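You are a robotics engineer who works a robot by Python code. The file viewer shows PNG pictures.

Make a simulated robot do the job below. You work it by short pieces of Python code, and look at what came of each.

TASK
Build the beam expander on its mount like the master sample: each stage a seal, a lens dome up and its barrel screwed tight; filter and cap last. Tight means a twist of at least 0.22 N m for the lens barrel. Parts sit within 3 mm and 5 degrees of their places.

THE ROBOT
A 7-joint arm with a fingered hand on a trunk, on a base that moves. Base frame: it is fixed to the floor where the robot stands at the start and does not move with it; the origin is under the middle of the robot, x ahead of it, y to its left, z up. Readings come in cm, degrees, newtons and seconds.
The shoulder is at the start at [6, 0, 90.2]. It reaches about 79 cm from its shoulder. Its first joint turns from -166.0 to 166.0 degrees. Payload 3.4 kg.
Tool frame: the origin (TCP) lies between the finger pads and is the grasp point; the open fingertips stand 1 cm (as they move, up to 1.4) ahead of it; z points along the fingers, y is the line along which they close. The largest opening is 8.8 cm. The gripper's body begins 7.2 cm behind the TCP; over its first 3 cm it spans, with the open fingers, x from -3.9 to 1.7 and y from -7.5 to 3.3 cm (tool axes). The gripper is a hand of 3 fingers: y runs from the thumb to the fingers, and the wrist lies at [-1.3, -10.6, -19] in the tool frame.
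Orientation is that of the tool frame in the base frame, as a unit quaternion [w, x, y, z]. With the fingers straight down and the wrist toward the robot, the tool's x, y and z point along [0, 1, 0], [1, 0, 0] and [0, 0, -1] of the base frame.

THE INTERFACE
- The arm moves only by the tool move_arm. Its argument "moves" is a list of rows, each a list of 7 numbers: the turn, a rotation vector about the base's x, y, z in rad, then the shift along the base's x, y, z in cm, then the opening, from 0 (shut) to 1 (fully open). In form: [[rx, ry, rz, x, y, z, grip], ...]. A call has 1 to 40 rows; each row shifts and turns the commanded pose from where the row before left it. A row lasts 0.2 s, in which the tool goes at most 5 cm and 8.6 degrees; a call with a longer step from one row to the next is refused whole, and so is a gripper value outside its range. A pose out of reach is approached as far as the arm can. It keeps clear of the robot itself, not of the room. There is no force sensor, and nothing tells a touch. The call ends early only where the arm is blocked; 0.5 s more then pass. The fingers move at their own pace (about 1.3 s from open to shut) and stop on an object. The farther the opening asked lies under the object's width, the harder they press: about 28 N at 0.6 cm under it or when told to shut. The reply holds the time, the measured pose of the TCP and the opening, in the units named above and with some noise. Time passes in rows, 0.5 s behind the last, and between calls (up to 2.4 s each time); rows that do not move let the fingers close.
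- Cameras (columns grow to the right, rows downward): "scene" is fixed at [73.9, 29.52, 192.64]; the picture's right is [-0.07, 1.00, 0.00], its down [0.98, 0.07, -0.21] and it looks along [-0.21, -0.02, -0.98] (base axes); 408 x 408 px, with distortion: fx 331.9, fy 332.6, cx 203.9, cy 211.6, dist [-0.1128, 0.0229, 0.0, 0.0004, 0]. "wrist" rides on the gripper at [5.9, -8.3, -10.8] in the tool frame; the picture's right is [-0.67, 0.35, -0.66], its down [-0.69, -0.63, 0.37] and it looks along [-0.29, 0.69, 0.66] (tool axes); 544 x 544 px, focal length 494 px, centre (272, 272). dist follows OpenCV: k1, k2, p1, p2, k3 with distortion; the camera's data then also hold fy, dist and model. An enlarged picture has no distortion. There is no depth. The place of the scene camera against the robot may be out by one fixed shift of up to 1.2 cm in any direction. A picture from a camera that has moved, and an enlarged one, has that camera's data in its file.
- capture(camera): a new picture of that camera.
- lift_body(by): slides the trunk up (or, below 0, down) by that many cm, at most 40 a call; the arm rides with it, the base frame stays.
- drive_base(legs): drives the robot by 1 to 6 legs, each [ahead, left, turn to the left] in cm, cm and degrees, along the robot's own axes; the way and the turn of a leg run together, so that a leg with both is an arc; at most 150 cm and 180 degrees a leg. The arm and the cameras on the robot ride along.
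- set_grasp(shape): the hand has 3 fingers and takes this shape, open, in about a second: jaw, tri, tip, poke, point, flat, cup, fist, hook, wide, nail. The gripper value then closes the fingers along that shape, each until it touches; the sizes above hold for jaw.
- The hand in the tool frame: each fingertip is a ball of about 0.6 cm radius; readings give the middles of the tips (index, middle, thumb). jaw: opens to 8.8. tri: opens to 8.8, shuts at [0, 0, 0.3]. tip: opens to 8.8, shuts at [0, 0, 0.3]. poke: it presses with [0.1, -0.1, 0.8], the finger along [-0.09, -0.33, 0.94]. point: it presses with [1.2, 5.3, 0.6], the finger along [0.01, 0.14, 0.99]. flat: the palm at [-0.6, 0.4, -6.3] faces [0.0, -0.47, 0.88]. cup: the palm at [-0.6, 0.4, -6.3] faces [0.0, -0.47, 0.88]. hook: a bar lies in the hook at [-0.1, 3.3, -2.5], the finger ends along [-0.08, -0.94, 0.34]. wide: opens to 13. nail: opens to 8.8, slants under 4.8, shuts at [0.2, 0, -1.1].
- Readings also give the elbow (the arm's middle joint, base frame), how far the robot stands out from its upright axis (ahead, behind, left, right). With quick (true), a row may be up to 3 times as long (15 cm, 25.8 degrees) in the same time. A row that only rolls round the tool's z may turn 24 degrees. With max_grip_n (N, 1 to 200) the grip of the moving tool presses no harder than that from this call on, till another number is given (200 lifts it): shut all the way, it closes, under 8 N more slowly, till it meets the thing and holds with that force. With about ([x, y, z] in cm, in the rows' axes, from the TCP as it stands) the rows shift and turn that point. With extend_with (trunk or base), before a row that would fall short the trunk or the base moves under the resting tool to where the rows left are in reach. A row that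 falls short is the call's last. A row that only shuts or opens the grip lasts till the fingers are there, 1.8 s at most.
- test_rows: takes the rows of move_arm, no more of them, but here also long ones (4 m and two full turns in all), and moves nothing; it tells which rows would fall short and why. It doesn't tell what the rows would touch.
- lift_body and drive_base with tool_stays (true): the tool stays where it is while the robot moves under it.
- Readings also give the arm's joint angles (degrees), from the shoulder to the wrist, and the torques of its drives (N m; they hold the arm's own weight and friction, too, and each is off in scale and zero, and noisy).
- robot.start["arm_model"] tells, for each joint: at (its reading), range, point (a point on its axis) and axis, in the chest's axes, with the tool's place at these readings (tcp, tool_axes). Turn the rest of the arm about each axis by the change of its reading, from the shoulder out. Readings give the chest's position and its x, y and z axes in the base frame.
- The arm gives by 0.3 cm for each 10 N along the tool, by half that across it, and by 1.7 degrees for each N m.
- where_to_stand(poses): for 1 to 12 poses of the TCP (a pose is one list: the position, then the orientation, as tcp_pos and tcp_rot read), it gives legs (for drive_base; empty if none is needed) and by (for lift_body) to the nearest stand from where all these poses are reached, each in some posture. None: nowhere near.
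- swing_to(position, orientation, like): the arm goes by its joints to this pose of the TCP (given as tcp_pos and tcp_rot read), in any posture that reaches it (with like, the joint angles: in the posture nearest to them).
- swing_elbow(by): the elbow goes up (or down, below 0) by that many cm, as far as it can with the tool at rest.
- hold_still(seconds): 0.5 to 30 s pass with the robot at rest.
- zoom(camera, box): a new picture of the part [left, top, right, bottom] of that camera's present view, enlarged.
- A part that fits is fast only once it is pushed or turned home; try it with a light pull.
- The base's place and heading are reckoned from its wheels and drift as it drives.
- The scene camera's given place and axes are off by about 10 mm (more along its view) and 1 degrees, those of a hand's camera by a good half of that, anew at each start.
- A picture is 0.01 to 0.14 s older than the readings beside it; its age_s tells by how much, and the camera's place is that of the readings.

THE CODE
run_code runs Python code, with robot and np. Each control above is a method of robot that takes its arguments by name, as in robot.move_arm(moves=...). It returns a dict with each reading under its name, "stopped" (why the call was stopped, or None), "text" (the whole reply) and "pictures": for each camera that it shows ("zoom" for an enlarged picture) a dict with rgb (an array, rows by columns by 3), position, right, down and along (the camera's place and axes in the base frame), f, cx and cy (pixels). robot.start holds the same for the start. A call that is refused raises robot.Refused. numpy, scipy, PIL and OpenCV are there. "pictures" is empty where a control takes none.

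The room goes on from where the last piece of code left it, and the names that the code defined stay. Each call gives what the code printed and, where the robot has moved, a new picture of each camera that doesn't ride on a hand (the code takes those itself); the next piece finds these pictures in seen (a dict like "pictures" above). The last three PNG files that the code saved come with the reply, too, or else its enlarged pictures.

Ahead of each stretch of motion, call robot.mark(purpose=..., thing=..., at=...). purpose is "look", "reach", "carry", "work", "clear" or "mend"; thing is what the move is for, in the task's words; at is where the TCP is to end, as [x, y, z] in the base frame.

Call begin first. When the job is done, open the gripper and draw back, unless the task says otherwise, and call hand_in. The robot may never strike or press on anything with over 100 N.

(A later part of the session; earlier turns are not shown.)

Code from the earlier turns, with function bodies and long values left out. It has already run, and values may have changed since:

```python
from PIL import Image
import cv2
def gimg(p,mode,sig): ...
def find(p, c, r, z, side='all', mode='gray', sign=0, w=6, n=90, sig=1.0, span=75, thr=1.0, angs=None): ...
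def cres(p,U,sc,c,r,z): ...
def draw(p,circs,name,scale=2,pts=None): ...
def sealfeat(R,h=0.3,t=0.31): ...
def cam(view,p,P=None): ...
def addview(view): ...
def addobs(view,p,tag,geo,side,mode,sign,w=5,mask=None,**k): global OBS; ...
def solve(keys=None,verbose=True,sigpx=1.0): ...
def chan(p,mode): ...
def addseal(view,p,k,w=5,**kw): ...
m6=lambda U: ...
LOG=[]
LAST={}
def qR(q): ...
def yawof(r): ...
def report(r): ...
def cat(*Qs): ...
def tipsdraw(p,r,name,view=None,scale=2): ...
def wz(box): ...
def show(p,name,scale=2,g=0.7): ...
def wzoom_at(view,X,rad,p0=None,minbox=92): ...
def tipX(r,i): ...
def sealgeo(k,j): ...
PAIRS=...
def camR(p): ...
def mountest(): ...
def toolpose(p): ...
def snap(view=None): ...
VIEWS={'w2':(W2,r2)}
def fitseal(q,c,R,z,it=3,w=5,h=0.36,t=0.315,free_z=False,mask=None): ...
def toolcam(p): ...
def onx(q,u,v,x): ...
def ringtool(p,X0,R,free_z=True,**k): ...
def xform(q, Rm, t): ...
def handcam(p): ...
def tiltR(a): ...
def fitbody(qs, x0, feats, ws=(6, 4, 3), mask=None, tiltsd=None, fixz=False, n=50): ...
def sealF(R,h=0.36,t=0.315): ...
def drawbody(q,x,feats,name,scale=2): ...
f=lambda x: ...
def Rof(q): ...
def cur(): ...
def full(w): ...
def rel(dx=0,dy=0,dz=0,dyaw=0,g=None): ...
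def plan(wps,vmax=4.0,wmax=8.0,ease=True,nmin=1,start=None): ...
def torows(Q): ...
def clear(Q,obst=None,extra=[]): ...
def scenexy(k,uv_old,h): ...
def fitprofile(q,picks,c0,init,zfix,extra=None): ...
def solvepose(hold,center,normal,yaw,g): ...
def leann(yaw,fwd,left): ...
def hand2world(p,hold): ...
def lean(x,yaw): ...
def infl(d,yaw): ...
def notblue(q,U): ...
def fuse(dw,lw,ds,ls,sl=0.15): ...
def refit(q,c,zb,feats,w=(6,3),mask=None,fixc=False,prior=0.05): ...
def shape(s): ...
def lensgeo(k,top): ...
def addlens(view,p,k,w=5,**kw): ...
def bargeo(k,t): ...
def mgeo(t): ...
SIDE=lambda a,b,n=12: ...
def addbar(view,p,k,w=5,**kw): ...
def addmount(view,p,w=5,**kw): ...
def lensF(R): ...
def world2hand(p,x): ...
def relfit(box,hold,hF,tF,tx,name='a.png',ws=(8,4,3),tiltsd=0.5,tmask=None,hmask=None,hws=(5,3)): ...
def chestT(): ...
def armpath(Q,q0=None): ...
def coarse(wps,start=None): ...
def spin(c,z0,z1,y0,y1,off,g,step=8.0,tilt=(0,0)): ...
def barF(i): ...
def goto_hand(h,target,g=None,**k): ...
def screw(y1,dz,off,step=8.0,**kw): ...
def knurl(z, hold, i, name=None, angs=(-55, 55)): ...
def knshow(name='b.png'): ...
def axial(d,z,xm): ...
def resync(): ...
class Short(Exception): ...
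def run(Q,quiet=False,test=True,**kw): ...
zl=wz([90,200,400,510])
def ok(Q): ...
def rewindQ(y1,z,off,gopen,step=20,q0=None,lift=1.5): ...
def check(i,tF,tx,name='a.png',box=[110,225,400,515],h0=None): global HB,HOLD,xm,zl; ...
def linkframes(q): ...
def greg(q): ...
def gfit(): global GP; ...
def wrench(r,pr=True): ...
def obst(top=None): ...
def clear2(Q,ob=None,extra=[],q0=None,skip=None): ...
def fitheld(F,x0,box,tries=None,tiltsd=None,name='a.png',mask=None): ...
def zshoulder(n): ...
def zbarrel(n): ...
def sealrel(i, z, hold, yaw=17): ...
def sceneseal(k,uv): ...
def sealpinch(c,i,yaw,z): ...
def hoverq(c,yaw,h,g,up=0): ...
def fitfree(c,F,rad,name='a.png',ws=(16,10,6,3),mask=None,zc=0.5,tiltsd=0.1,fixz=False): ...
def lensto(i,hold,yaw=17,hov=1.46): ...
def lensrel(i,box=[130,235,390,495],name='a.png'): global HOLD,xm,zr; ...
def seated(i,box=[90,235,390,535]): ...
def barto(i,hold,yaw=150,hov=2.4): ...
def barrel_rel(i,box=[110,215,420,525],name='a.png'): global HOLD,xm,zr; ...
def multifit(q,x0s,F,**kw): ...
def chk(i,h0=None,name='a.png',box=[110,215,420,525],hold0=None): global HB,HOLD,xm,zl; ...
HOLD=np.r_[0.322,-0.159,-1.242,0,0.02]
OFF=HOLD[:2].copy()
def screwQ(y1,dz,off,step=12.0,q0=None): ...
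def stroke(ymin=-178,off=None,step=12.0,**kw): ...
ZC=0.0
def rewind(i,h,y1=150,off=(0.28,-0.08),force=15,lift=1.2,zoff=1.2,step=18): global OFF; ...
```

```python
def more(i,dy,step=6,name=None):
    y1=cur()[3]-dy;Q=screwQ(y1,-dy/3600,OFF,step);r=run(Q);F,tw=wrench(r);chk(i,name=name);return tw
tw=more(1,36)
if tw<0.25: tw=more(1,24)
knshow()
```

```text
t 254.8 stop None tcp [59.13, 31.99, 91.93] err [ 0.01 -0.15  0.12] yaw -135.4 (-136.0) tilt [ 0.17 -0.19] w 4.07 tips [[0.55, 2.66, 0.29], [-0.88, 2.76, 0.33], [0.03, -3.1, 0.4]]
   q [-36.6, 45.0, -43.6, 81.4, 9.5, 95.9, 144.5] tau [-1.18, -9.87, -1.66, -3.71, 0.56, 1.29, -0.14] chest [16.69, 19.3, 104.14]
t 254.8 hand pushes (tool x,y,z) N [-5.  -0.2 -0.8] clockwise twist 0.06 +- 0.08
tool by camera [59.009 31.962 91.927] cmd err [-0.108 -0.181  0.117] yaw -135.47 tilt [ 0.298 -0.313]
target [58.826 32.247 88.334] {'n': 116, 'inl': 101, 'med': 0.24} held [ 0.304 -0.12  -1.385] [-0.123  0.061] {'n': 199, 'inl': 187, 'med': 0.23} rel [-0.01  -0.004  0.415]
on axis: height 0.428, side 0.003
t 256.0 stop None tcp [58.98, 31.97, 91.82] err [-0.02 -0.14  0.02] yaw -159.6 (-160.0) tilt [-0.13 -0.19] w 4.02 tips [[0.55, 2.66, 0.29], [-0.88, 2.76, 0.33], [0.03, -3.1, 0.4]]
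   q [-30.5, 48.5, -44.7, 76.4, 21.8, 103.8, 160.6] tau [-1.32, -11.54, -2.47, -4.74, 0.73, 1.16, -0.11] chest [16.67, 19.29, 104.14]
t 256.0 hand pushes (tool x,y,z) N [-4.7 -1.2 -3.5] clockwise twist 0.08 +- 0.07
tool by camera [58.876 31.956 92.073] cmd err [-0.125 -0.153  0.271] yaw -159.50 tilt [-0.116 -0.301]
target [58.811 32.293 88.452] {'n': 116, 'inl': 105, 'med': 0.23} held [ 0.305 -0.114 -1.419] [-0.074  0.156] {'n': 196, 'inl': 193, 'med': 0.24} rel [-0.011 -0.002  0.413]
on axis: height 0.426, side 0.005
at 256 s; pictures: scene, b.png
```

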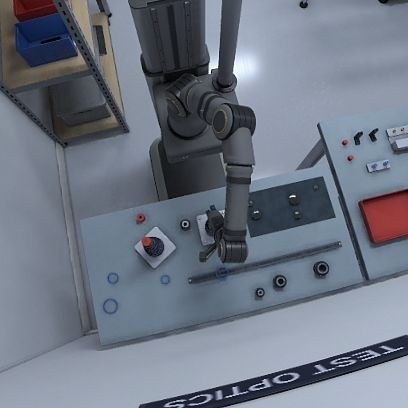

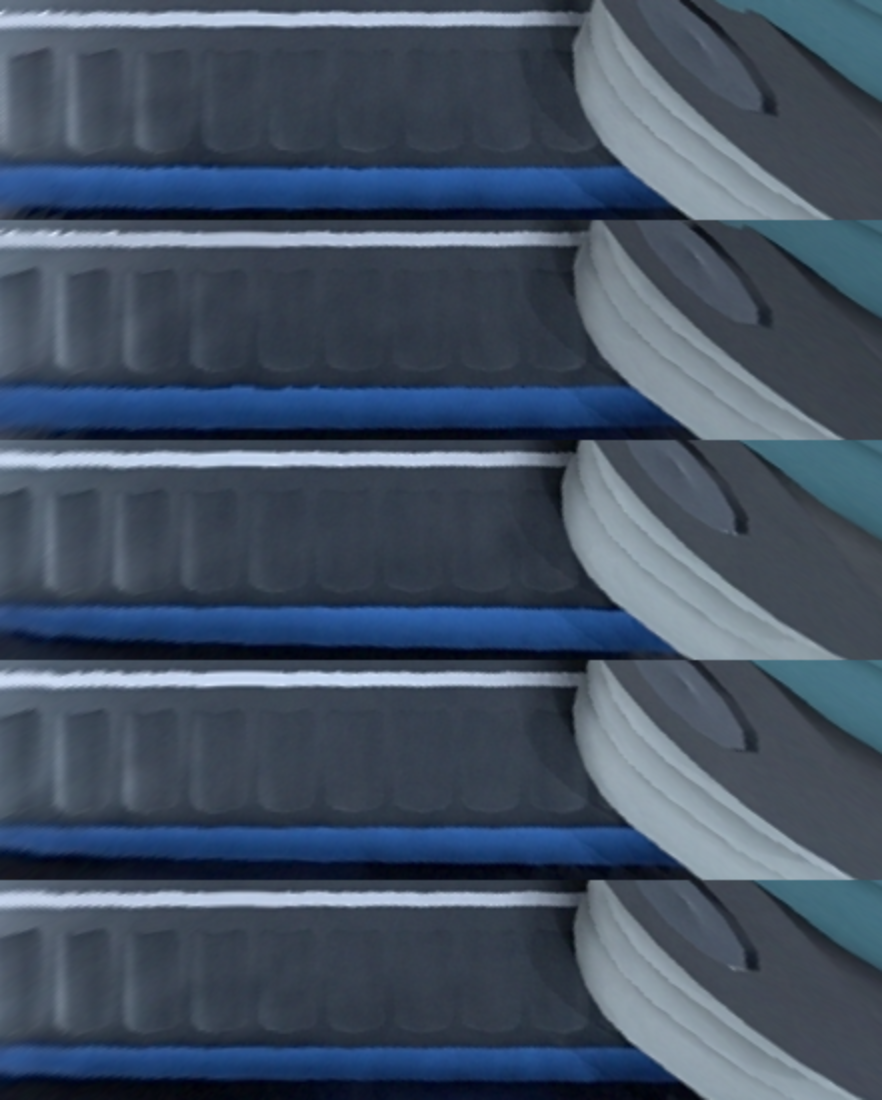

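```python
tw=more(1,18);knshow()
```

```text
t 257.0 stop None tcp [58.88, 31.97, 91.95] err [-0.03 -0.15  0.15] yaw -177.6 (-178.0) tilt [-0.32 -0.01] w 4.01 tips [[0.55, 2.66, 0.29], [-0.88, 2.76, 0.33], [0.03, -3.1, 0.4]]
   q [-28.3, 49.7, -47.8, 76.6, 32.2, 106.5, 172.7] tau [-0.4, -11.54, -3.12, -4.23, 0.46, 1.21, -0.02] chest [16.73, 19.36, 104.17]
t 257.0 hand pushes (tool x,y,z) N [-2.8  0.1 -3.5] clockwise twist 0.12 +- 0.07
tool by camera [58.644 31.958 91.941] cmd err [-0.266 -0.159  0.143] yaw -177.58 tilt [-0.093 -0.2  ]
target [58.716 32.277 88.343] {'n': 112, 'inl': 104, 'med': 0.24} held [ 0.29  -0.123 -1.438] [-0.056  0.085] {'n': 199, 'inl': 195, 'med': 0.24} rel [-0.03   0.01   0.371]
on axis: height 0.410, side 0.008
at 257 s; pictures: scene, b.png
```

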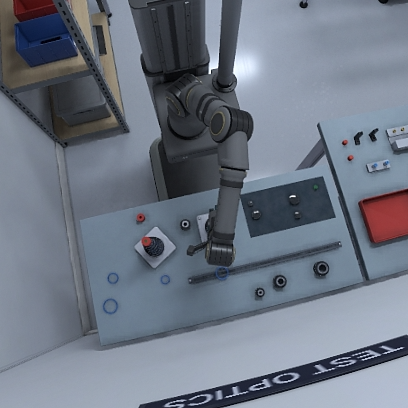

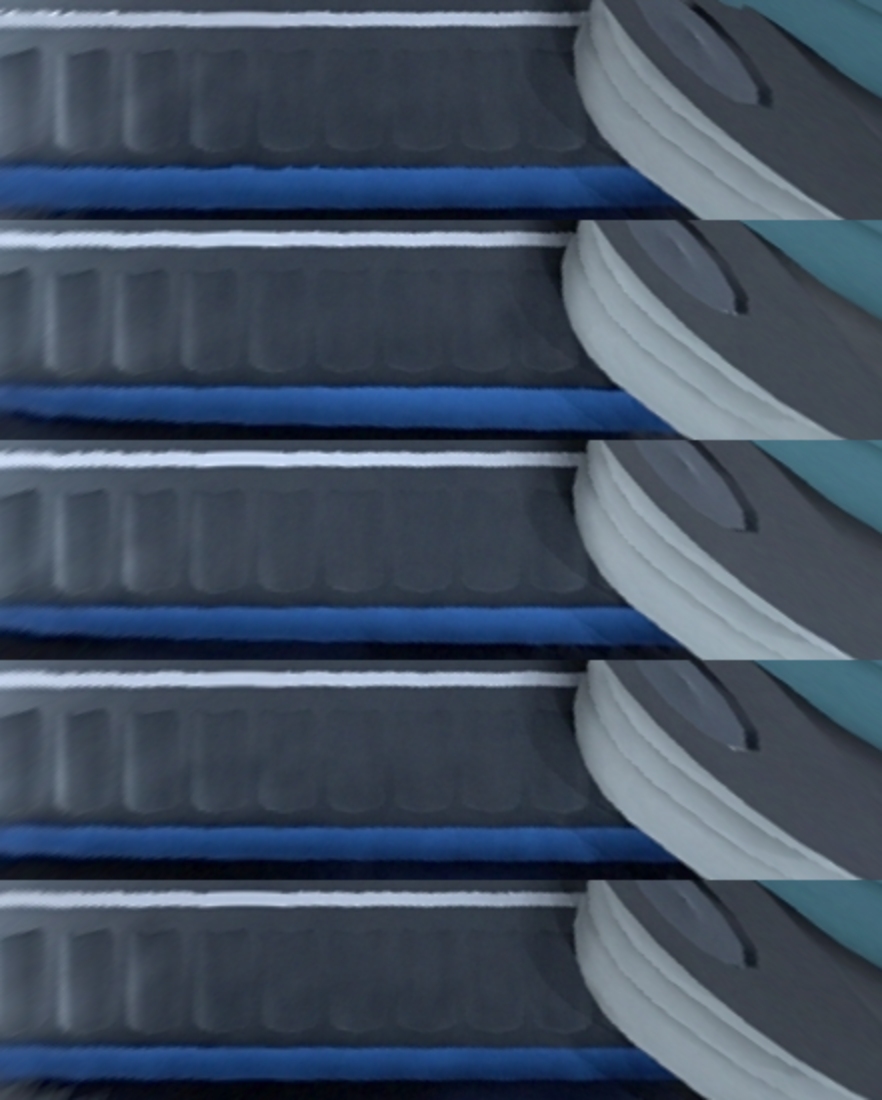

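```python
r=rewind(1,0.415,y1=-30,force=22,zoff=1.1);chk(1,0.415,name=None)
tw=more(1,24)
n=24
while tw<0.25 and n<96:
    tw=more(1,18);n+=18
print(n);knshow()
```

```text
t 262.6 stop None tcp [59.22, 32.46, 92.06] err [ 0.03 -0.14  0.37] yaw -29.4 (-30.0) tilt [-0.06  0.1 ] w 4.21 tips [[0.51, 2.79, 0.25], [-0.88, 2.76, 0.33], [0.08, -2.95, 0.22]]
   q [-56.9, 8.3, -45.4, 127.0, -46.2, 35.9, 94.7] tau [0.53, -4.03, -0.84, -4.05, -0.22, 0.19, -0.06] chest [16.6, 19.39, 104.19]
t 262.6 hand pushes (tool x,y,z) N [-0.2 -0.3  0.1] clockwise twist -0.01 +- 0.09
tool by camera [59.248 32.526 92.032] cmd err [ 0.059 -0.076  0.338] yaw -29.47 tilt [-0.071  0.059]
target [59.1   32.244 88.407] {'n': 116, 'inl': 103, 'med': 0.26} held [ 0.284 -0.038 -1.448] [-0.033 -0.092] {'n': 198, 'inl': 189, 'med': 0.24} rel [ 0.01  -0.011  0.388]
on axis: height 0.407, side 0.004
t 263.9 stop None tcp [59.2, 32.48, 91.91] err [-0.05 -0.02  0.22] yaw -53.3 (-54.0) tilt [0.22 0.07] w 4.06 tips [[0.62, 2.66, 0.44], [-0.88, 2.76, 0.33], [-0.07, -3.01, 0.29]]
   q [-55.9, 17.9, -43.6, 117.4, -32.8, 50.2, 105.8] tau [0.68, -5.26, -0.94, -3.2, -0.03, 0.62, 0.02] chest [16.61, 19.4, 104.2]
t 263.9 hand pushes (tool x,y,z) N [-1.4 -1.3  1. ] clockwise twist 0.17 +- 0.09
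tool by camera [59.248 32.451 92.008] cmd err [-0.006 -0.048  0.321] yaw -53.27 tilt [ 0.188 -0.005]
target [59.01  32.221 88.395] {'n': 109, 'inl': 98, 'med': 0.28} held [ 0.295 -0.018 -1.432] [-0.049 -0.057] {'n': 209, 'inl': 191, 'med': 0.24} rel [ 0.001 -0.007  0.392]
on axis: height 0.402, side 0.001
t 264.9 stop None tcp [59.36, 32.54, 92.0] err [0.09 0.13 0.32] yaw -71.2 (-72.0) tilt [ 0.24 -0.08] w 4.02 tips [[0.62, 2.82, 0.34], [-0.88, 2.76, 0.33], [0.04, -2.94, 0.18]]
   q [-54.7, 25.7, -44.6, 109.0, -21.7, 60.8, 112.1] tau [-0.06, -6.51, -1.02, -3.18, 0.32, 0.84, 0.01] chest [16.64, 19.39, 104.21]
t 264.9 hand pushes (tool x,y,z) N [-2.8 -2.7  0.5] clockwise twist 0.23 +- 0.09
tool by camera [59.088 32.223 92.065] cmd err [-0.183 -0.187  0.383] yaw -71.17 tilt [ 0.302 -0.318]
target [58.82  32.066 88.44 ] {'n': 113, 'inl': 101, 'med': 0.23} held [ 0.269 -0.004 -1.444] [-0.286 -0.025] {'n': 199, 'inl': 190, 'med': 0.24} rel [-0.    -0.012  0.394]
on axis: height 0.408, side 0.003
t 265.9 stop None tcp [59.28, 32.19, 91.94] err [ 0.02 -0.13  0.26] yaw -89.2 (-90.0) tilt [-0.11 -0.  ] w 4.02 tips [[0.58, 2.74, 0.33], [-0.88, 2.76, 0.33], [-0.02, -2.93, 0.44]]
   q [-50.2, 32.5, -44.2, 100.1, -12.1, 71.7, 119.1] tau [0.49, -7.24, -2.07, -2.65, 0.23, 1.05, 0.06] chest [16.64, 19.41, 104.21]
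t 265.9 hand pushes (tool x,y,z) N [-3.  -0.3  1.5] clockwise twist 0.29 +- 0.09
tool by camera [59.344 32.288 91.972] cmd err [ 0.084 -0.032  0.295] yaw -89.10 tilt [-0.035 -0.023]
target [59.023 32.26  88.358] {'n': 111, 'inl': 102, 'med': 0.24} held [ 0.278 -0.036 -1.429] [-0.064  0.186] {'n': 204, 'inl': 194, 'med': 0.22} rel [-0.001 -0.008  0.399]
on axis: height 0.408, side 0.003
60
at 266 s; pictures: scene, b.png
```

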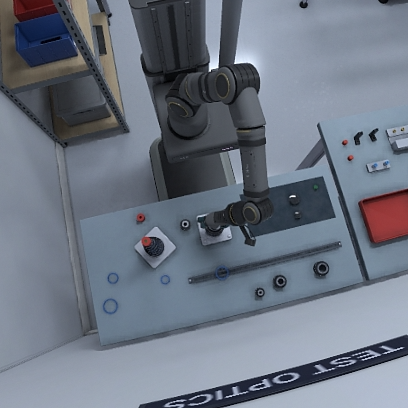

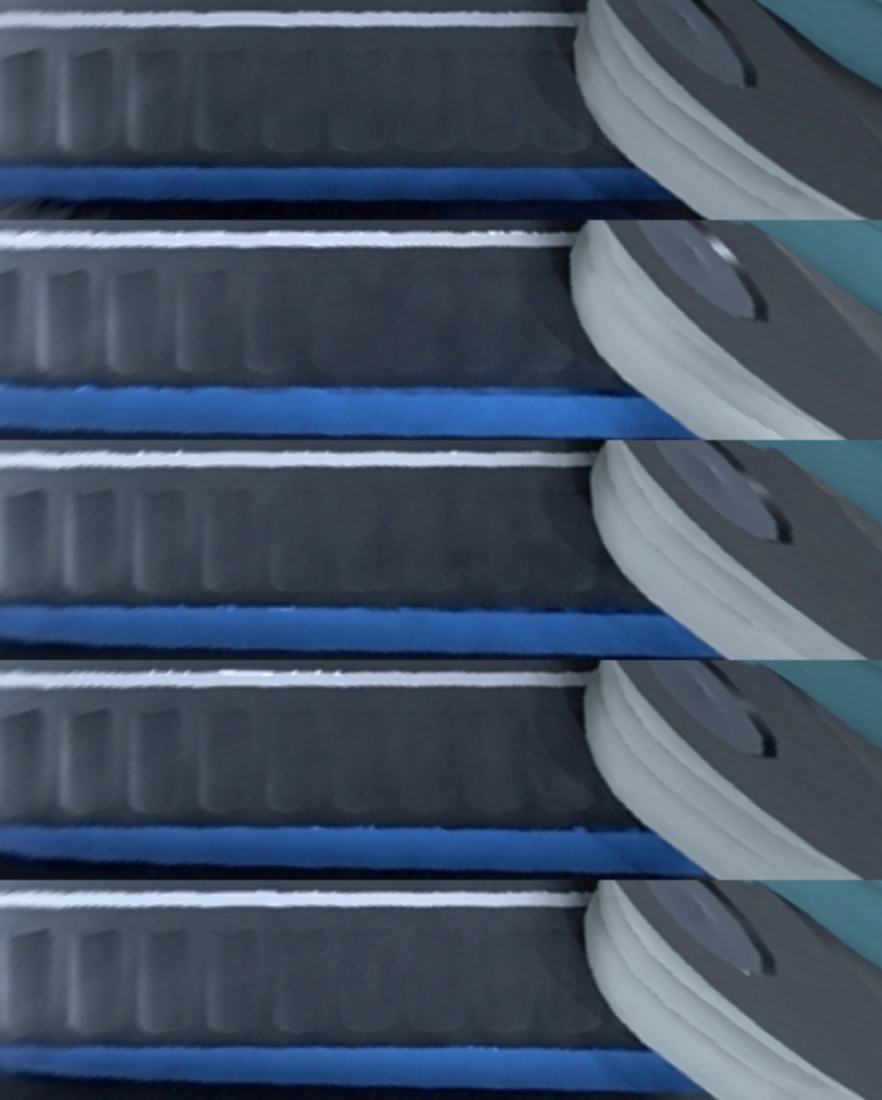

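```python
tw=more(1,12.7,step=4.5);knshow()
```

```text
t 267.0 stop None tcp [59.25, 32.14, 91.94] err [ 0.01 -0.12  0.27] yaw -101.8 (-102.7) tilt [ 0.22 -0.14] w 3.99 tips [[0.58, 2.74, 0.33], [-0.88, 2.76, 0.33], [0.08, -3.03, 0.27]]
   q [-46.9, 37.0, -44.2, 94.1, -5.8, 79.3, 125.1] tau [-0.43, -7.94, -2.06, -3.29, 0.35, 0.93, 0.08] chest [16.63, 19.38, 104.21]
t 267.0 hand pushes (tool x,y,z) N [-3.  -1.5  0.8] clockwise twist 0.29 +- 0.09
tool by camera [59.136 32.16  91.947] cmd err [-0.099 -0.1    0.274] yaw -101.83 tilt [ 0.18  -0.291]
target [58.838 32.199 88.33 ] {'n': 116, 'inl': 107, 'med': 0.23} held [ 0.264 -0.045 -1.434] [-0.177  0.031] {'n': 199, 'inl': 192, 'med': 0.23} rel [-0.004 -0.004  0.396]
on axis: height 0.404, side 0.001
at 267 s; pictures: scene, b.png
```

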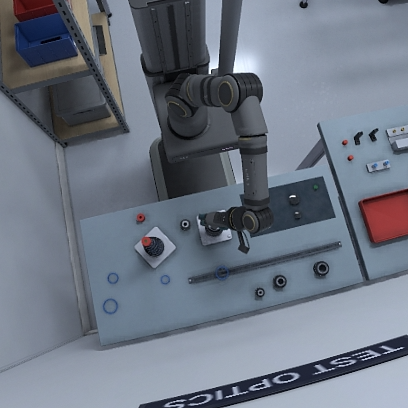

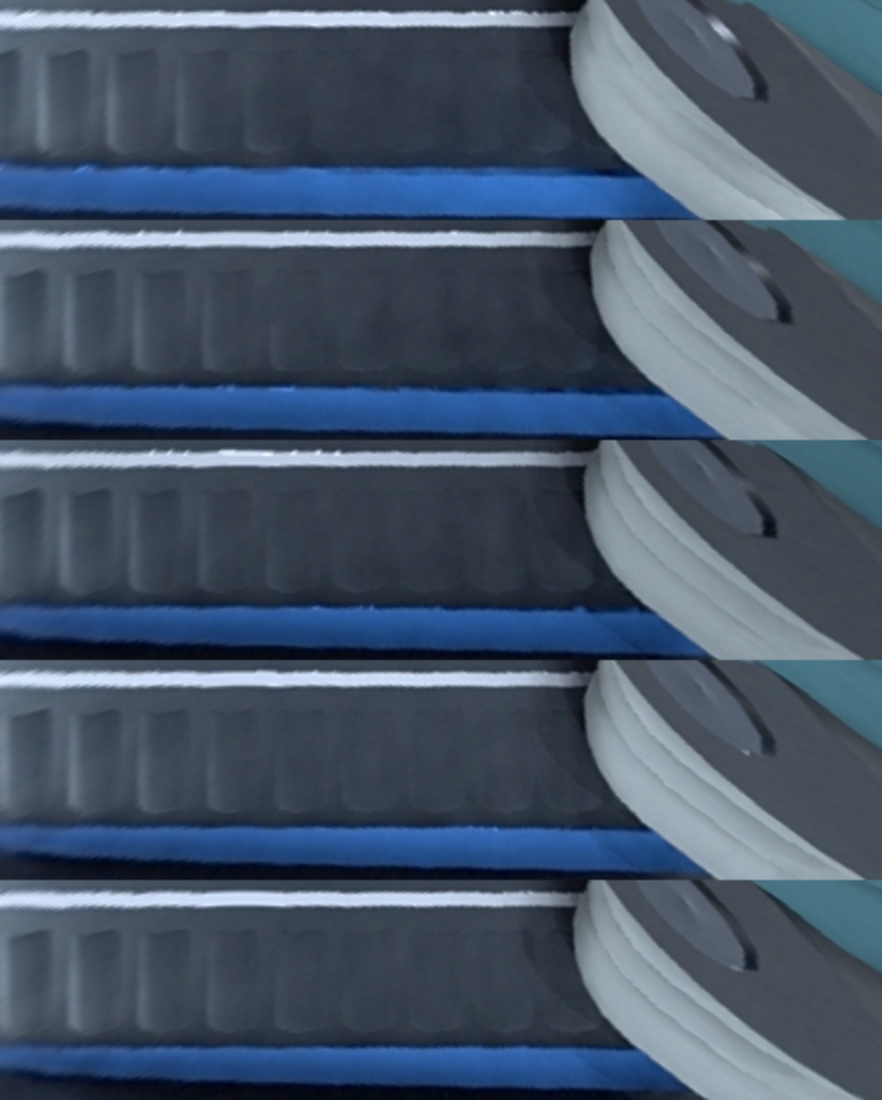

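```python
ZL=[zl];tws=[]
for k in range(2):
    tw=more(1,12.7,step=4.5);ZL.append(zl);tws.append(tw)
    if tw>0.45: break
knshow()
```

```text
t 267.9 stop None tcp [59.11, 32.09, 91.88] err [-0.09 -0.12  0.21] yaw -114.2 (-115.4) tilt [ 0.31 -0.18] w 3.98 tips [[0.58, 2.74, 0.33], [-0.88, 2.76, 0.33], [0.08, -3.03, 0.27]]
   q [-43.5, 40.7, -44.5, 88.8, 0.1, 86.0, 131.4] tau [-0.13, -8.74, -2.19, -2.98, 0.34, 1.01, 0.1] chest [16.64, 19.39, 104.21]
t 267.9 hand pushes (tool x,y,z) N [-3.1 -0.4  1. ] clockwise twist 0.30 +- 0.08
tool by camera [59.172 32.093 91.98 ] cmd err [-0.027 -0.114  0.31 ] yaw -114.23 tilt [ 0.183 -0.151]
target [58.896 32.212 88.354] {'n': 116, 'inl': 108, 'med': 0.24} held [ 0.264 -0.057 -1.437] [-0.039  0.148] {'n': 196, 'inl': 190, 'med': 0.23} rel [-0.003 -0.004  0.403]
on axis: height 0.409, side 0.001
t 268.9 stop None tcp [59.11, 32.12, 92.02] err [-0.04 -0.04  0.35] yaw -126.8 (-128.1) tilt [ 0.11 -0.04] w 3.98 tips [[0.58, 2.74, 0.33], [-0.87, 2.83, 0.28], [0.04, -3.02, 0.28]]
   q [-39.9, 43.9, -44.8, 84.1, 6.3, 92.3, 138.4] tau [-0.35, -8.81, -1.88, -2.69, 0.49, 1.25, 0.11] chest [16.71, 19.34, 104.18]
t 268.9 hand pushes (tool x,y,z) N [-4.2  0.5  1.7] clockwise twist 0.33 +- 0.08
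tool by camera [59.151 31.955 92.036] cmd err [ 0.    -0.209  0.37 ] yaw -126.85 tilt [ 0.208 -0.136]
target [58.906 32.145 88.415] {'n': 115, 'inl': 100, 'med': 0.23} held [ 0.278 -0.065 -1.435] [-0.069  0.173] {'n': 202, 'inl': 185, 'med': 0.23} rel [-0.007 -0.003  0.4  ]
on axis: height 0.410, side 0.001
at 269 s; pictures: scene, b.png
```

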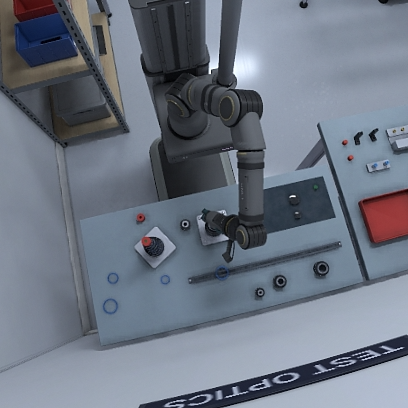

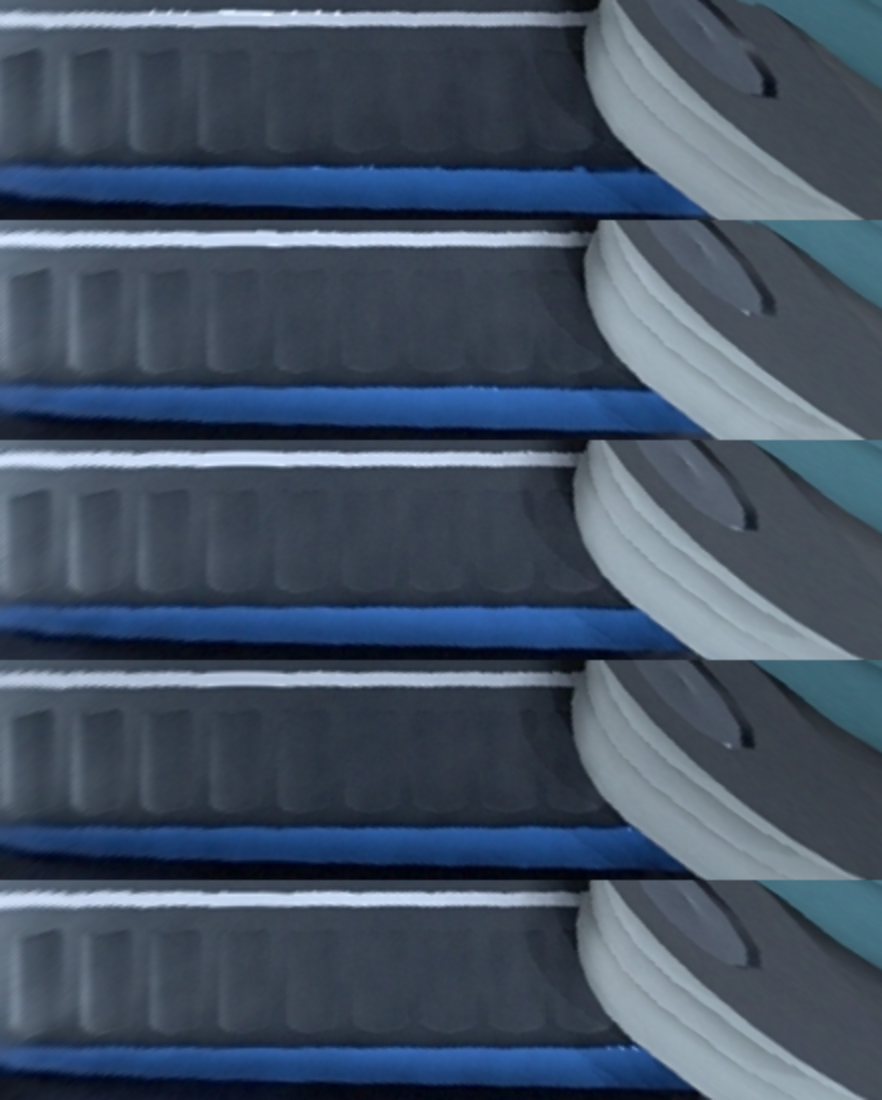

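```python
def ribs(z,hold,j,dz):
    return knurl(z,hold+np.r_[0,0,dz,0,0],j)
ims=[]
for z in ZL:
    h,i2=multifit(handcam(z),[HOLD],barF(1),ws=(6,4,3),tiltsd=1.0)
    ims.append(np.vstack([ribs(z,h,1,0)[:80],ribs(z,h,0,-2.18)]))
Image.fromarray(cv2.resize(np.vstack(ims),None,fx=2,fy=2)).save('b.png');show(zl,'a.png')
```

```text
at 269 s; pictures: b.png, a.png
```

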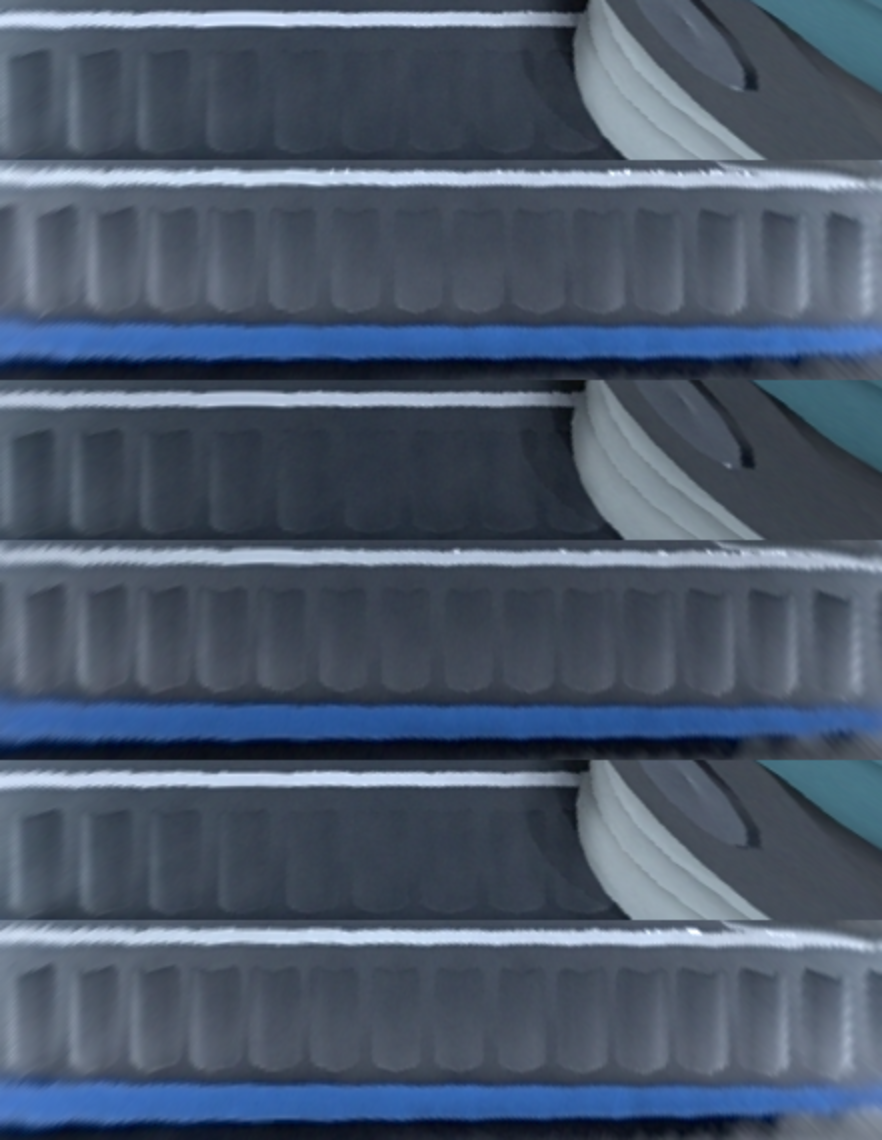

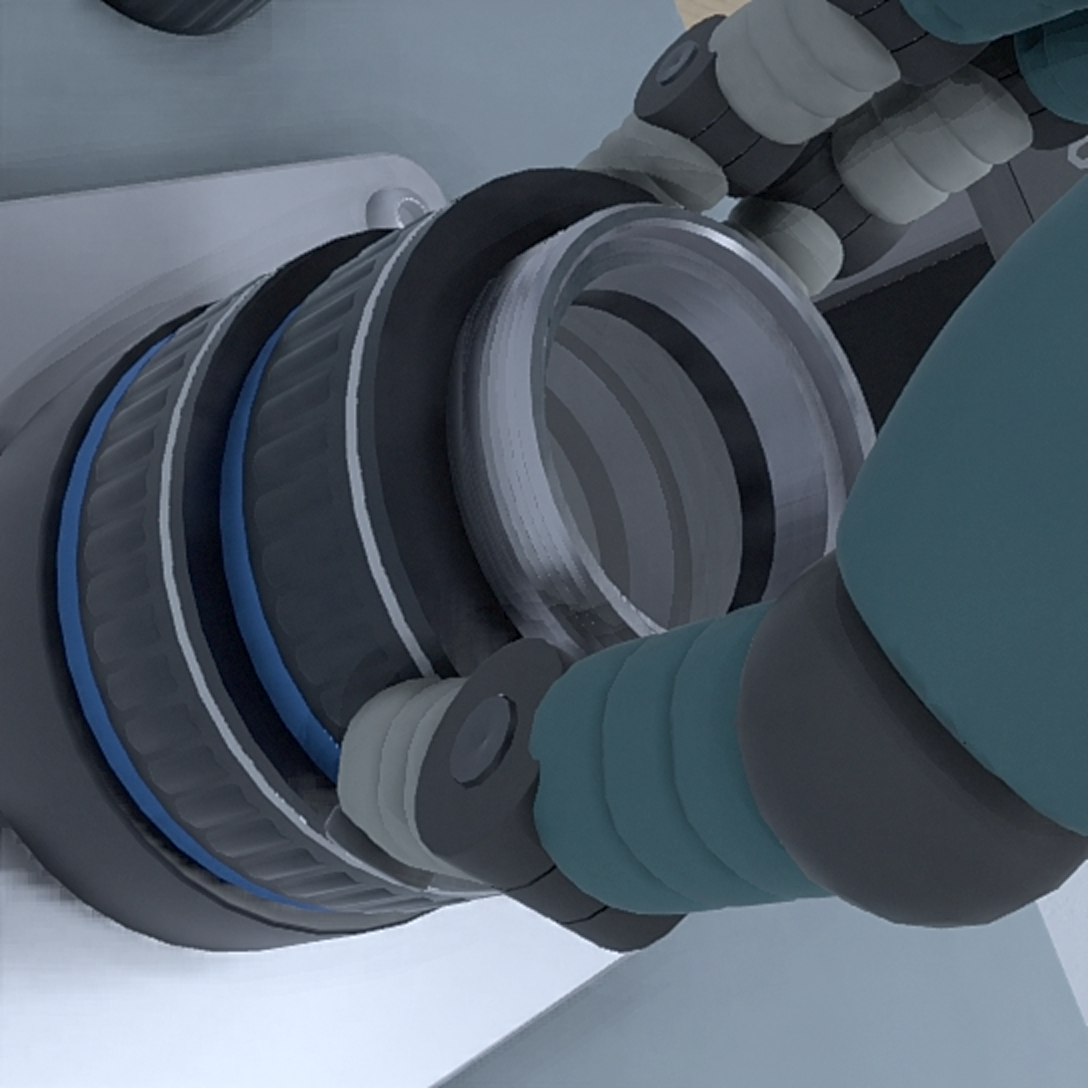

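```python
for k in range(2):
    tw=more(1,21,step=5.5);ZL.append(zl);tws.append(tw)
    if tw>0.48: break
ims=[]
for z in ZL[-3:]:
    h,i2=multifit(handcam(z),[HOLD],barF(1),ws=(6,4,3),tiltsd=1.0)
    ims.append(np.vstack([ribs(z,h,1,0)[:80],ribs(z,h,0,-2.18)]))
Image.fromarray(cv2.resize(np.vstack(ims),None,fx=2,fy=2)).save('b.png')
```

```text
t 270.2 stop None tcp [59.09, 31.94, 92.07] err [ 0.03 -0.18  0.41] yaw -148.1 (-149.1) tilt [ 0.14 -0.21] w 3.97 tips [[0.58, 2.74, 0.33], [-0.9, 2.76, 0.34], [0.09, -2.91, 0.28]]
   q [-33.8, 48.0, -45.6, 77.8, 16.9, 101.0, 151.8] tau [-0.67, -10.65, -2.5, -4.03, 0.76, 1.06, 0.18] chest [16.69, 19.31, 104.17]
t 270.2 hand pushes (tool x,y,z) N [-4.  -1.3 -1.2] clockwise twist 0.45 +- 0.07
tool by camera [59.062 31.893 92.039] cmd err [ 0.007 -0.226  0.378] yaw -148.09 tilt [ 0.027 -0.127]
target [58.813 32.236 88.392] {'n': 114, 'inl': 105, 'med': 0.23} held [ 0.385 -0.031 -1.463] [0.012 0.161] {'n': 192, 'inl': 173, 'med': 0.24} rel [-0.007 -0.004  0.397]
on axis: height 0.406, side 0.004
t 271.4 stop None tcp [59.02, 31.98, 92.08] err [ 0.07 -0.13  0.43] yaw -168.8 (-170.1) tilt [ 0. -0.] w 3.92 tips [[0.61, 2.57, 0.3], [-0.9, 2.76, 0.34], [0.09, -2.91, 0.28]]
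   q [-29.2, 49.7, -46.7, 75.8, 27.6, 105.7, 166.3] tau [-1.23, -10.66, -1.73, -3.96, 1.31, 0.86, 0.17] chest [16.78, 19.21, 104.1]
t 271.4 hand pushes (tool x,y,z) N [-6.  -0.9  0.4] clockwise twist 0.50 +- 0.07
tool by camera [58.969 31.922 91.918] cmd err [ 0.02  -0.188  0.263] yaw -168.85 tilt [-0.08  -0.018]
target [58.864 32.34  88.307] {'n': 116, 'inl': 105, 'med': 0.23} held [ 0.398 -0.025 -1.458] [0.004 0.163] {'n': 195, 'inl': 184, 'med': 0.25} rel [-0.025  0.005  0.366]
on axis: height 0.398, side 0.006
at 271 s; pictures: scene, b.png
```

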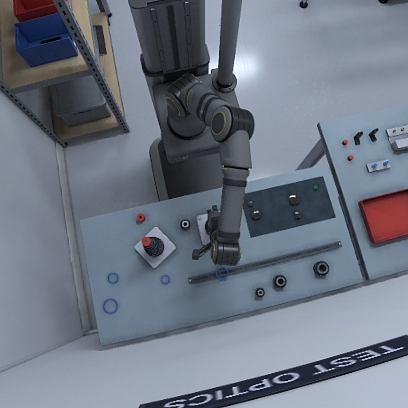

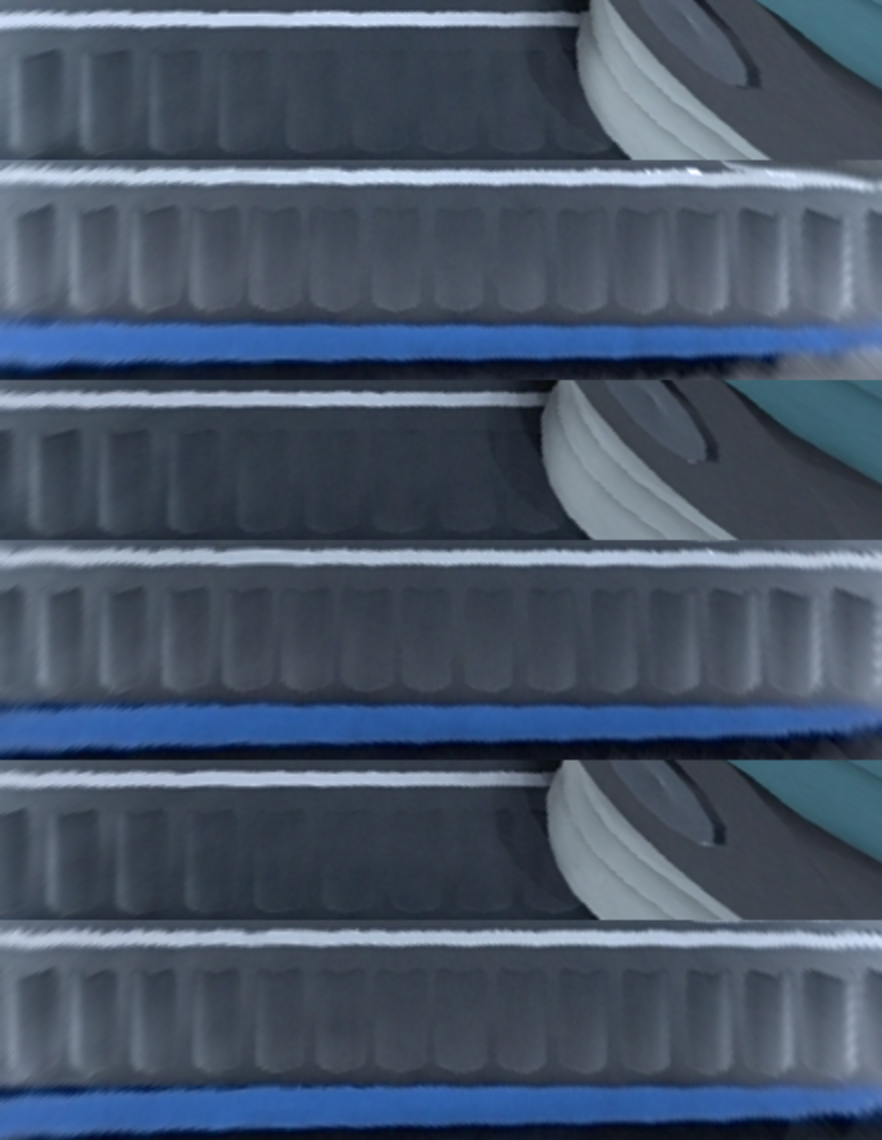

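```python
print(LOG[-1][1].keys())
for cmd,r in LOG:
    tp=np.array(r.get('finger tips',r.get('tips',[[0]*3]*3)))
    if 80<r['time']<176 or r['time']<60: print(r['time'],'g %.2f'%cmd['g'],'z %.2f'%r['tcp_pos'][2],'cz %.2f'%cmd['p'][2],[ (k,r[k]) for k in r if 'open' in k or 'width' in k],tp.tolist())
```

```text
dict_keys(['stopped', 'text', 'time', 'tcp_pos', 'tcp_rot', 'gripper_width', 'shape', 'fingertips', 'joint angles', 'joint torques', 'elbow', "joints allow a turn about the tool's z of", 'trunk travel left (down, up)', 'robot x, y, heading', 'stands out', 'chest position', 'chest axes'])
6.7 g 0.80 z 95.45 cz 95.50 [('gripper_width', 7.05)] [[0, 0, 0], [0, 0, 0], [0, 0, 0]]
8.0 g 0.78 z 86.99 cz 86.90 [('gripper_width', 6.95)] [[0, 0, 0], [0, 0, 0], [0, 0, 0]]
8.8 g 0.78 z 86.17 cz 85.98 [('gripper_width', 6.95)] [[0, 0, 0], [0, 0, 0], [0, 0, 0]]
9.4 g 0.78 z 85.99 cz 85.83 [('gripper_width', 6.96)] [[0, 0, 0], [0, 0, 0], [0, 0, 0]]
10.3 g 0.00 z 86.02 cz 85.83 [('gripper_width', 5.54)] [[0, 0, 0], [0, 0, 0], [0, 0, 0]]
11.9 g 0.00 z 89.25 cz 89.03 [('gripper_width', 1.75)] [[0, 0, 0], [0, 0, 0], [0, 0, 0]]
14.4 g 0.72 z 87.44 cz 87.33 [('gripper_width', 6.39)] [[0, 0, 0], [0, 0, 0], [0, 0, 0]]
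16.3 g 0.16 z 86.33 cz 86.30 [('gripper_width', 2.03)] [[0, 0, 0], [0, 0, 0], [0, 0, 0]]
17.5 g 0.16 z 84.72 cz 84.65 [('gripper_width', 1.43)] [[0, 0, 0], [0, 0, 0], [0, 0, 0]]
19.0 g 0.00 z 84.58 cz 84.57 [('gripper_width', 0.0)] [[0, 0, 0], [0, 0, 0], [0, 0, 0]]
20.6 g 0.00 z 86.84 cz 86.97 [('gripper_width', 0.0)] [[0, 0, 0], [0, 0, 0], [0, 0, 0]]
25.1 g 0.00 z 92.56 cz 92.50 [('gripper_width', 0.0)] [[0, 0, 0], [0, 0, 0], [0, 0, 0]]
26.8 g 0.00 z 89.70 cz 89.74 [('gripper_width', 0.0)] [[0, 0, 0], [0, 0, 0], [0, 0, 0]]
28.0 g 0.00 z 88.57 cz 88.61 [('gripper_width', 0.0)] [[0, 0, 0], [0, 0, 0], [0, 0, 0]]
30.0 g 0.12 z 89.84 cz 89.81 [('gripper_width', 1.15)] [[0, 0, 0], [0, 0, 0], [0, 0, 0]]
32.1 g 1.00 z 92.28 cz 92.50 [('gripper_width', 8.39)] [[0, 0, 0], [0, 0, 0], [0, 0, 0]]
39.3 g 0.68 z 86.38 cz 86.62 [('gripper_width', 5.99)] [[0, 0, 0], [0, 0, 0], [0, 0, 0]]
41.2 g 0.00 z 86.35 cz 86.46 [('gripper_width', 4.09)] [[0, 0, 0], [0, 0, 0], [0, 0, 0]]
42.7 g 0.00 z 89.49 cz 89.46 [('gripper_width', 4.0)] [[0, 0, 0], [0, 0, 0], [0, 0, 0]]
45.0 g 0.00 z 90.45 cz 90.57 [('gripper_width', 4.0)] [[0, 0, 0], [0, 0, 0], [0, 0, 0]]
45.8 g 0.00 z 89.90 cz 90.07 [('gripper_width', 4.0)] [[0, 0, 0], [0, 0, 0], [0, 0, 0]]
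46.7 g 0.00 z 89.73 cz 89.74 [('gripper_width', 4.0)] [[0, 0, 0], [0, 0, 0], [0, 0, 0]]
49.1 g 0.75 z 92.91 cz 92.94 [('gripper_width', 6.56)] [[0, 0, 0], [0, 0, 0], [0, 0, 0]]
52.4 g 0.84 z 90.22 cz 90.00 [('gripper_width', 7.32)] [[0, 0, 0], [0, 0, 0], [0, 0, 0]]
55.0 g 0.00 z 86.26 cz 86.12 [('gripper_width', 5.21)] [[0, 0, 0], [0, 0, 0], [0, 0, 0]]
56.5 g 0.00 z 89.17 cz 89.12 [('gripper_width', 5.11)] [[0, 0, 0], [0, 0, 0], [0, 0, 0]]
81.9 g 0.00 z 89.85 cz 89.74 [('gripper_width', 5.29)] [[0, 0, 0], [0, 0, 0], [0, 0, 0]]
84.9 g 0.00 z 89.81 cz 89.69 [('gripper_width', 5.1)] [[0, 0, 0], [0, 0, 0], [0, 0, 0]]
90.2 g 0.00 z 89.77 cz 89.69 [('gripper_width', 7.31)] [[0, 0, 0], [0, 0, 0], [0, 0, 0]]
93.3 g 0.00 z 89.78 cz 89.64 [('gripper_width', 5.21)] [[0, 0, 0], [0, 0, 0], [0, 0, 0]]
94.4 g 0.00 z 89.70 cz 89.59 [('gripper_width', 5.12)] [[0, 0, 0], [0, 0, 0], [0, 0, 0]]
102.9 g 0.00 z 89.91 cz 89.65 [('gripper_width', 5.3)] [[0, 0, 0], [0, 0, 0], [0, 0, 0]]
105.7 g 0.00 z 89.86 cz 89.60 [('gripper_width', 5.14)] [[0, 0, 0], [0, 0, 0], [0, 0, 0]]
109.2 g 0.00 z 89.82 cz 89.65 [('gripper_width', 5.22)] [[0, 0, 0], [0, 0, 0], [0, 0, 0]]
116.5 g 0.00 z 89.82 cz 89.66 [('gripper_width', 5.94)] [[0, 0, 0], [0, 0, 0], [0, 0, 0]]
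118.6 g 0.00 z 89.88 cz 89.63 [('gripper_width', 5.36)] [[0, 0, 0], [0, 0, 0], [0, 0, 0]]
120.6 g 0.00 z 89.77 cz 89.58 [('gripper_width', 5.23)] [[0, 0, 0], [0, 0, 0], [0, 0, 0]]
122.1 g 0.00 z 89.79 cz 89.56 [('gripper_width', 5.19)] [[0, 0, 0], [0, 0, 0], [0, 0, 0]]
123.7 g 0.00 z 89.83 cz 89.54 [('gripper_width', 5.34)] [[0, 0, 0], [0, 0, 0], [0, 0, 0]]
124.4 g 0.00 z 89.83 cz 89.54 [('gripper_width', 5.14)] [[0, 0, 0], [0, 0, 0], [0, 0, 0]]
125.4 g 0.00 z 89.75 cz 89.54 [('gripper_width', 4.72)] [[0, 0, 0], [0, 0, 0], [0, 0, 0]]
127.7 g 0.91 z 94.85 cz 94.59 [('gripper_width', 8.12)] [[0, 0, 0], [0, 0, 0], [0, 0, 0]]
132.0 g 1.00 z 94.83 cz 95.00 [('gripper_width', 8.64)] [[0, 0, 0], [0, 0, 0], [0, 0, 0]]
135.1 g 0.16 z 86.42 cz 86.30 [('gripper_width', 1.48)] [[0, 0, 0], [0, 0, 0], [0, 0, 0]]
136.4 g 0.16 z 84.65 cz 84.56 [('gripper_width', 1.35)] [[0, 0, 0], [0, 0, 0], [0, 0, 0]]
138.1 g 0.00 z 84.62 cz 84.51 [('gripper_width', 0.02)] [[0, 0, 0], [0, 0, 0], [0, 0, 0]]
139.6 g 0.00 z 87.00 cz 86.91 [('gripper_width', 0.02)] [[0, 0, 0], [0, 0, 0], [0, 0, 0]]
144.1 g 0.00 z 92.08 cz 92.01 [('gripper_width', 0.02)] [[0, 0, 0], [0, 0, 0], [0, 0, 0]]
148.1 g 0.16 z 86.36 cz 86.30 [('gripper_width', 1.4)] [[0, 0, 0], [0, 0, 0], [0, 0, 0]]
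149.8 g 0.16 z 84.69 cz 84.45 [('gripper_width', 1.42)] [[0, 0, 0], [0, 0, 0], [0, 0, 0]]
151.1 g 0.00 z 84.56 cz 84.45 [('gripper_width', 0.08)] [[0, 0, 0], [0, 0, 0], [0, 0, 0]]
152.9 g 0.00 z 86.65 cz 86.65 [('gripper_width', 0.0)] [[0, 0, 0], [0, 0, 0], [0, 0, 0]]
158.7 g 0.00 z 92.04 cz 92.14 [('gripper_width', 0.0)] [[0, 0, 0], [0, 0, 0], [0, 0, 0]]
162.3 g 1.00 z 91.22 cz 91.00 [('gripper_width', 8.39)] [[0, 0, 0], [0, 0, 0], [0, 0, 0]]
164.9 g 0.74 z 87.37 cz 87.30 [('gripper_width', 6.05)] [[0, 0, 0], [0, 0, 0], [0, 0, 0]]
165.9 g 0.74 z 86.02 cz 85.85 [('gripper_width', 6.47)] [[0, 0, 0], [0, 0, 0], [0, 0, 0]]
167.6 g 0.00 z 86.05 cz 85.85 [('gripper_width', 4.67)] [[0, 0, 0], [0, 0, 0], [0, 0, 0]]
169.0 g 0.00 z 88.29 cz 88.35 [('gripper_width', 3.99)] [[0, 0, 0], [0, 0, 0], [0, 0, 0]]
171.1 g 0.00 z 88.90 cz 89.00 [('gripper_width', 3.99)] [[0, 0, 0], [0, 0, 0], [0, 0, 0]]
174.3 g 0.00 z 92.64 cz 92.56 [('gripper_width', 3.84)] [[0, 0, 0], [0, 0, 0], [0, 0, 0]]
175.0 g 0.00 z 92.12 cz 92.06 [('gripper_width', 3.84)] [[0, 0, 0], [0, 0, 0], [0, 0, 0]]
at 271 s; pictures: none, as the robot has not moved
```

```python
for cmd,r in LOG:
    if 'nail' in str(r['shape']): print(r['time'],'g %.2f'%cmd['g'],'z %.2f'%r['tcp_pos'][2],'cz %.2f'%cmd['p'][2],r['gripper_width'],r['fingertips'])
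print([(k,v[1]['time'],v[1]['shape'],v[1]['gripper_width']) for k,v in VIEWS.items()])
print([(a['time'],a['shape'],a['gripper_width']) for a,p in PAIRS if 'nail' in str(a.get('shape'))])
print(LAST["joints allow a turn about the tool's z of"])
sel=[p for a,p in PAIRS if 'nail' in str(a.get('shape'))]
def crop(p,b=(130,240,400,510)): return cv2.resize(np.asarray(p['rgb'])[b[1]:b[3],b[0]:b[2]],None,fx=2,fy=2,interpolation=cv2.INTER_CUBIC)
Image.fromarray(np.vstack([np.hstack([crop(p) for p in sel[0:2]]),np.hstack([crop(p) for p in sel[2:4]])])).save('a.png')
```

```text
14.4 g 0.72 z 87.44 cz 87.33 6.39 [[-0.01, 3.69, -0.13], [-0.85, -0.29, -3.95], [-0.1, -3.89, -0.1]]
16.3 g 0.16 z 86.33 cz 86.30 2.03 [[0.2, 1.31, -1.09], [-0.69, -0.32, -3.97], [0.18, -1.75, -1.05]]
17.5 g 0.16 z 84.72 cz 84.65 1.43 [[0.21, 1.28, -1.03], [-0.66, -0.28, -3.94], [0.2, -1.37, -1.11]]
19.0 g 0.00 z 84.58 cz 84.57 0.0 [[0.36, 0.37, -1.14], [-0.67, -0.32, -4.28], [0.24, -0.84, -1.14]]
20.6 g 0.00 z 86.84 cz 86.97 0.0 [[0.4, 0.31, -0.95], [-0.72, -0.28, -4.62], [0.24, -0.84, -1.14]]
25.1 g 0.00 z 92.56 cz 92.50 0.0 [[0.4, 0.31, -0.95], [-0.67, -0.32, -4.72], [0.17, -0.77, -1.09]]
26.8 g 0.00 z 89.70 cz 89.74 0.0 [[0.4, 0.31, -0.95], [-0.67, -0.32, -4.72], [0.17, -0.77, -1.09]]
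28.0 g 0.00 z 88.57 cz 88.61 0.0 [[0.4, 0.31, -0.95], [-0.67, -0.32, -4.72], [0.17, -0.77, -1.09]]
30.0 g 0.12 z 89.84 cz 89.81 1.15 [[0.23, 1.25, -0.98], [-0.74, -0.3, -4.04], [0.2, -1.1, -1.23]]
32.1 g 1.00 z 92.28 cz 92.50 8.39 [[-0.02, 4.79, 0.31], [-0.74, -0.3, -4.04], [0.09, -4.98, 0.22]]
135.1 g 0.16 z 86.42 cz 86.30 1.48 [[0.17, 1.22, -1.12], [-0.82, -0.29, -4.02], [0.13, -1.53, -1.1]]
136.4 g 0.16 z 84.65 cz 84.56 1.35 [[0.17, 1.31, -0.99], [-0.77, -0.27, -3.94], [0.24, -1.33, -1.09]]
138.1 g 0.00 z 84.62 cz 84.51 0.02 [[0.34, 0.36, -0.92], [-0.81, -0.28, -4.44], [0.19, -0.68, -1.19]]
139.6 g 0.00 z 87.00 cz 86.91 0.02 [[0.34, 0.36, -0.92], [-0.71, -0.26, -4.76], [0.19, -0.68, -1.19]]
144.1 g 0.00 z 92.08 cz 92.01 0.02 [[0.26, 0.34, -1.1], [-0.72, -0.2, -4.87], [0.24, -0.61, -1.25]]
148.1 g 0.16 z 86.36 cz 86.30 1.4 [[0.15, 1.31, -0.95], [-0.71, -0.36, -4.0], [0.25, -1.33, -1.26]]
149.8 g 0.16 z 84.69 cz 84.45 1.42 [[0.15, 1.31, -0.95], [-0.71, -0.36, -4.0], [0.25, -1.33, -1.26]]
151.1 g 0.00 z 84.56 cz 84.45 0.08 [[0.37, 0.47, -1.16], [-0.59, -0.33, -4.12], [0.2, -0.67, -1.14]]
152.9 g 0.00 z 86.65 cz 86.65 0.0 [[0.38, 0.44, -1.03], [-0.76, -0.25, -4.81], [0.15, -0.66, -1.16]]
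158.7 g 0.00 z 92.04 cz 92.14 0.0 [[0.24, 0.18, -1.1], [-0.63, -0.17, -5.06], [0.51, -0.53, -1.16]]
162.3 g 1.00 z 91.22 cz 91.00 8.39 [[-0.05, 4.57, 0.24], [-0.67, -0.29, -3.95], [0.03, -5.02, 0.06]]
Traceback (most recent call last):
  File "code126", line 3, in <module>
    print([(k,v[1]['time'],v[1]['shape'],v[1]['gripper_width']) for k,v in VIEWS.items()])
              ~~~~^^^^^^^^
TypeError: 'NoneType' object is not subscriptable
at 271 s; pictures: none, as the robot has not moved
```

```python
print([(a['time'],a['gripper_width']) for a,p in PAIRS if a and 'nail' in str(a.get('shape'))])
print(LAST["joints allow a turn about the tool's z of"])
sel=[p for a,p in PAIRS if a and 'nail' in str(a.get('shape'))]
def crop(p,b=(130,240,400,510)): return cv2.resize(np.asarray(p['rgb'])[b[1]:b[3],b[0]:b[2]],None,fx=2,fy=2,interpolation=cv2.INTER_CUBIC)
Image.fromarray(np.vstack([np.hstack([crop(p,(160,210,430,480)) for p in sel[0:2]]),np.hstack([crop(p,(160,210,430,480)) for p in sel[2:4]])])).save('a.png')
```

```text
[(14.4, 6.39), (16.3, 2.03), (17.5, 1.43), (19.0, 0.0), (20.6, 0.0), (25.1, 0.0), (26.8, 0.0), (28.0, 0.0), (30.0, 1.15), (135.1, 1.48), (136.4, 1.35), (139.6, 0.02), (144.1, 0.02), (148.1, 1.4), (149.8, 1.42), (151.1, 0.08), (152.9, 0.0), (154.4, 0.0), (158.7, 0.0)]
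[20.0, -170.0]
at 271 s; pictures: a.png
```

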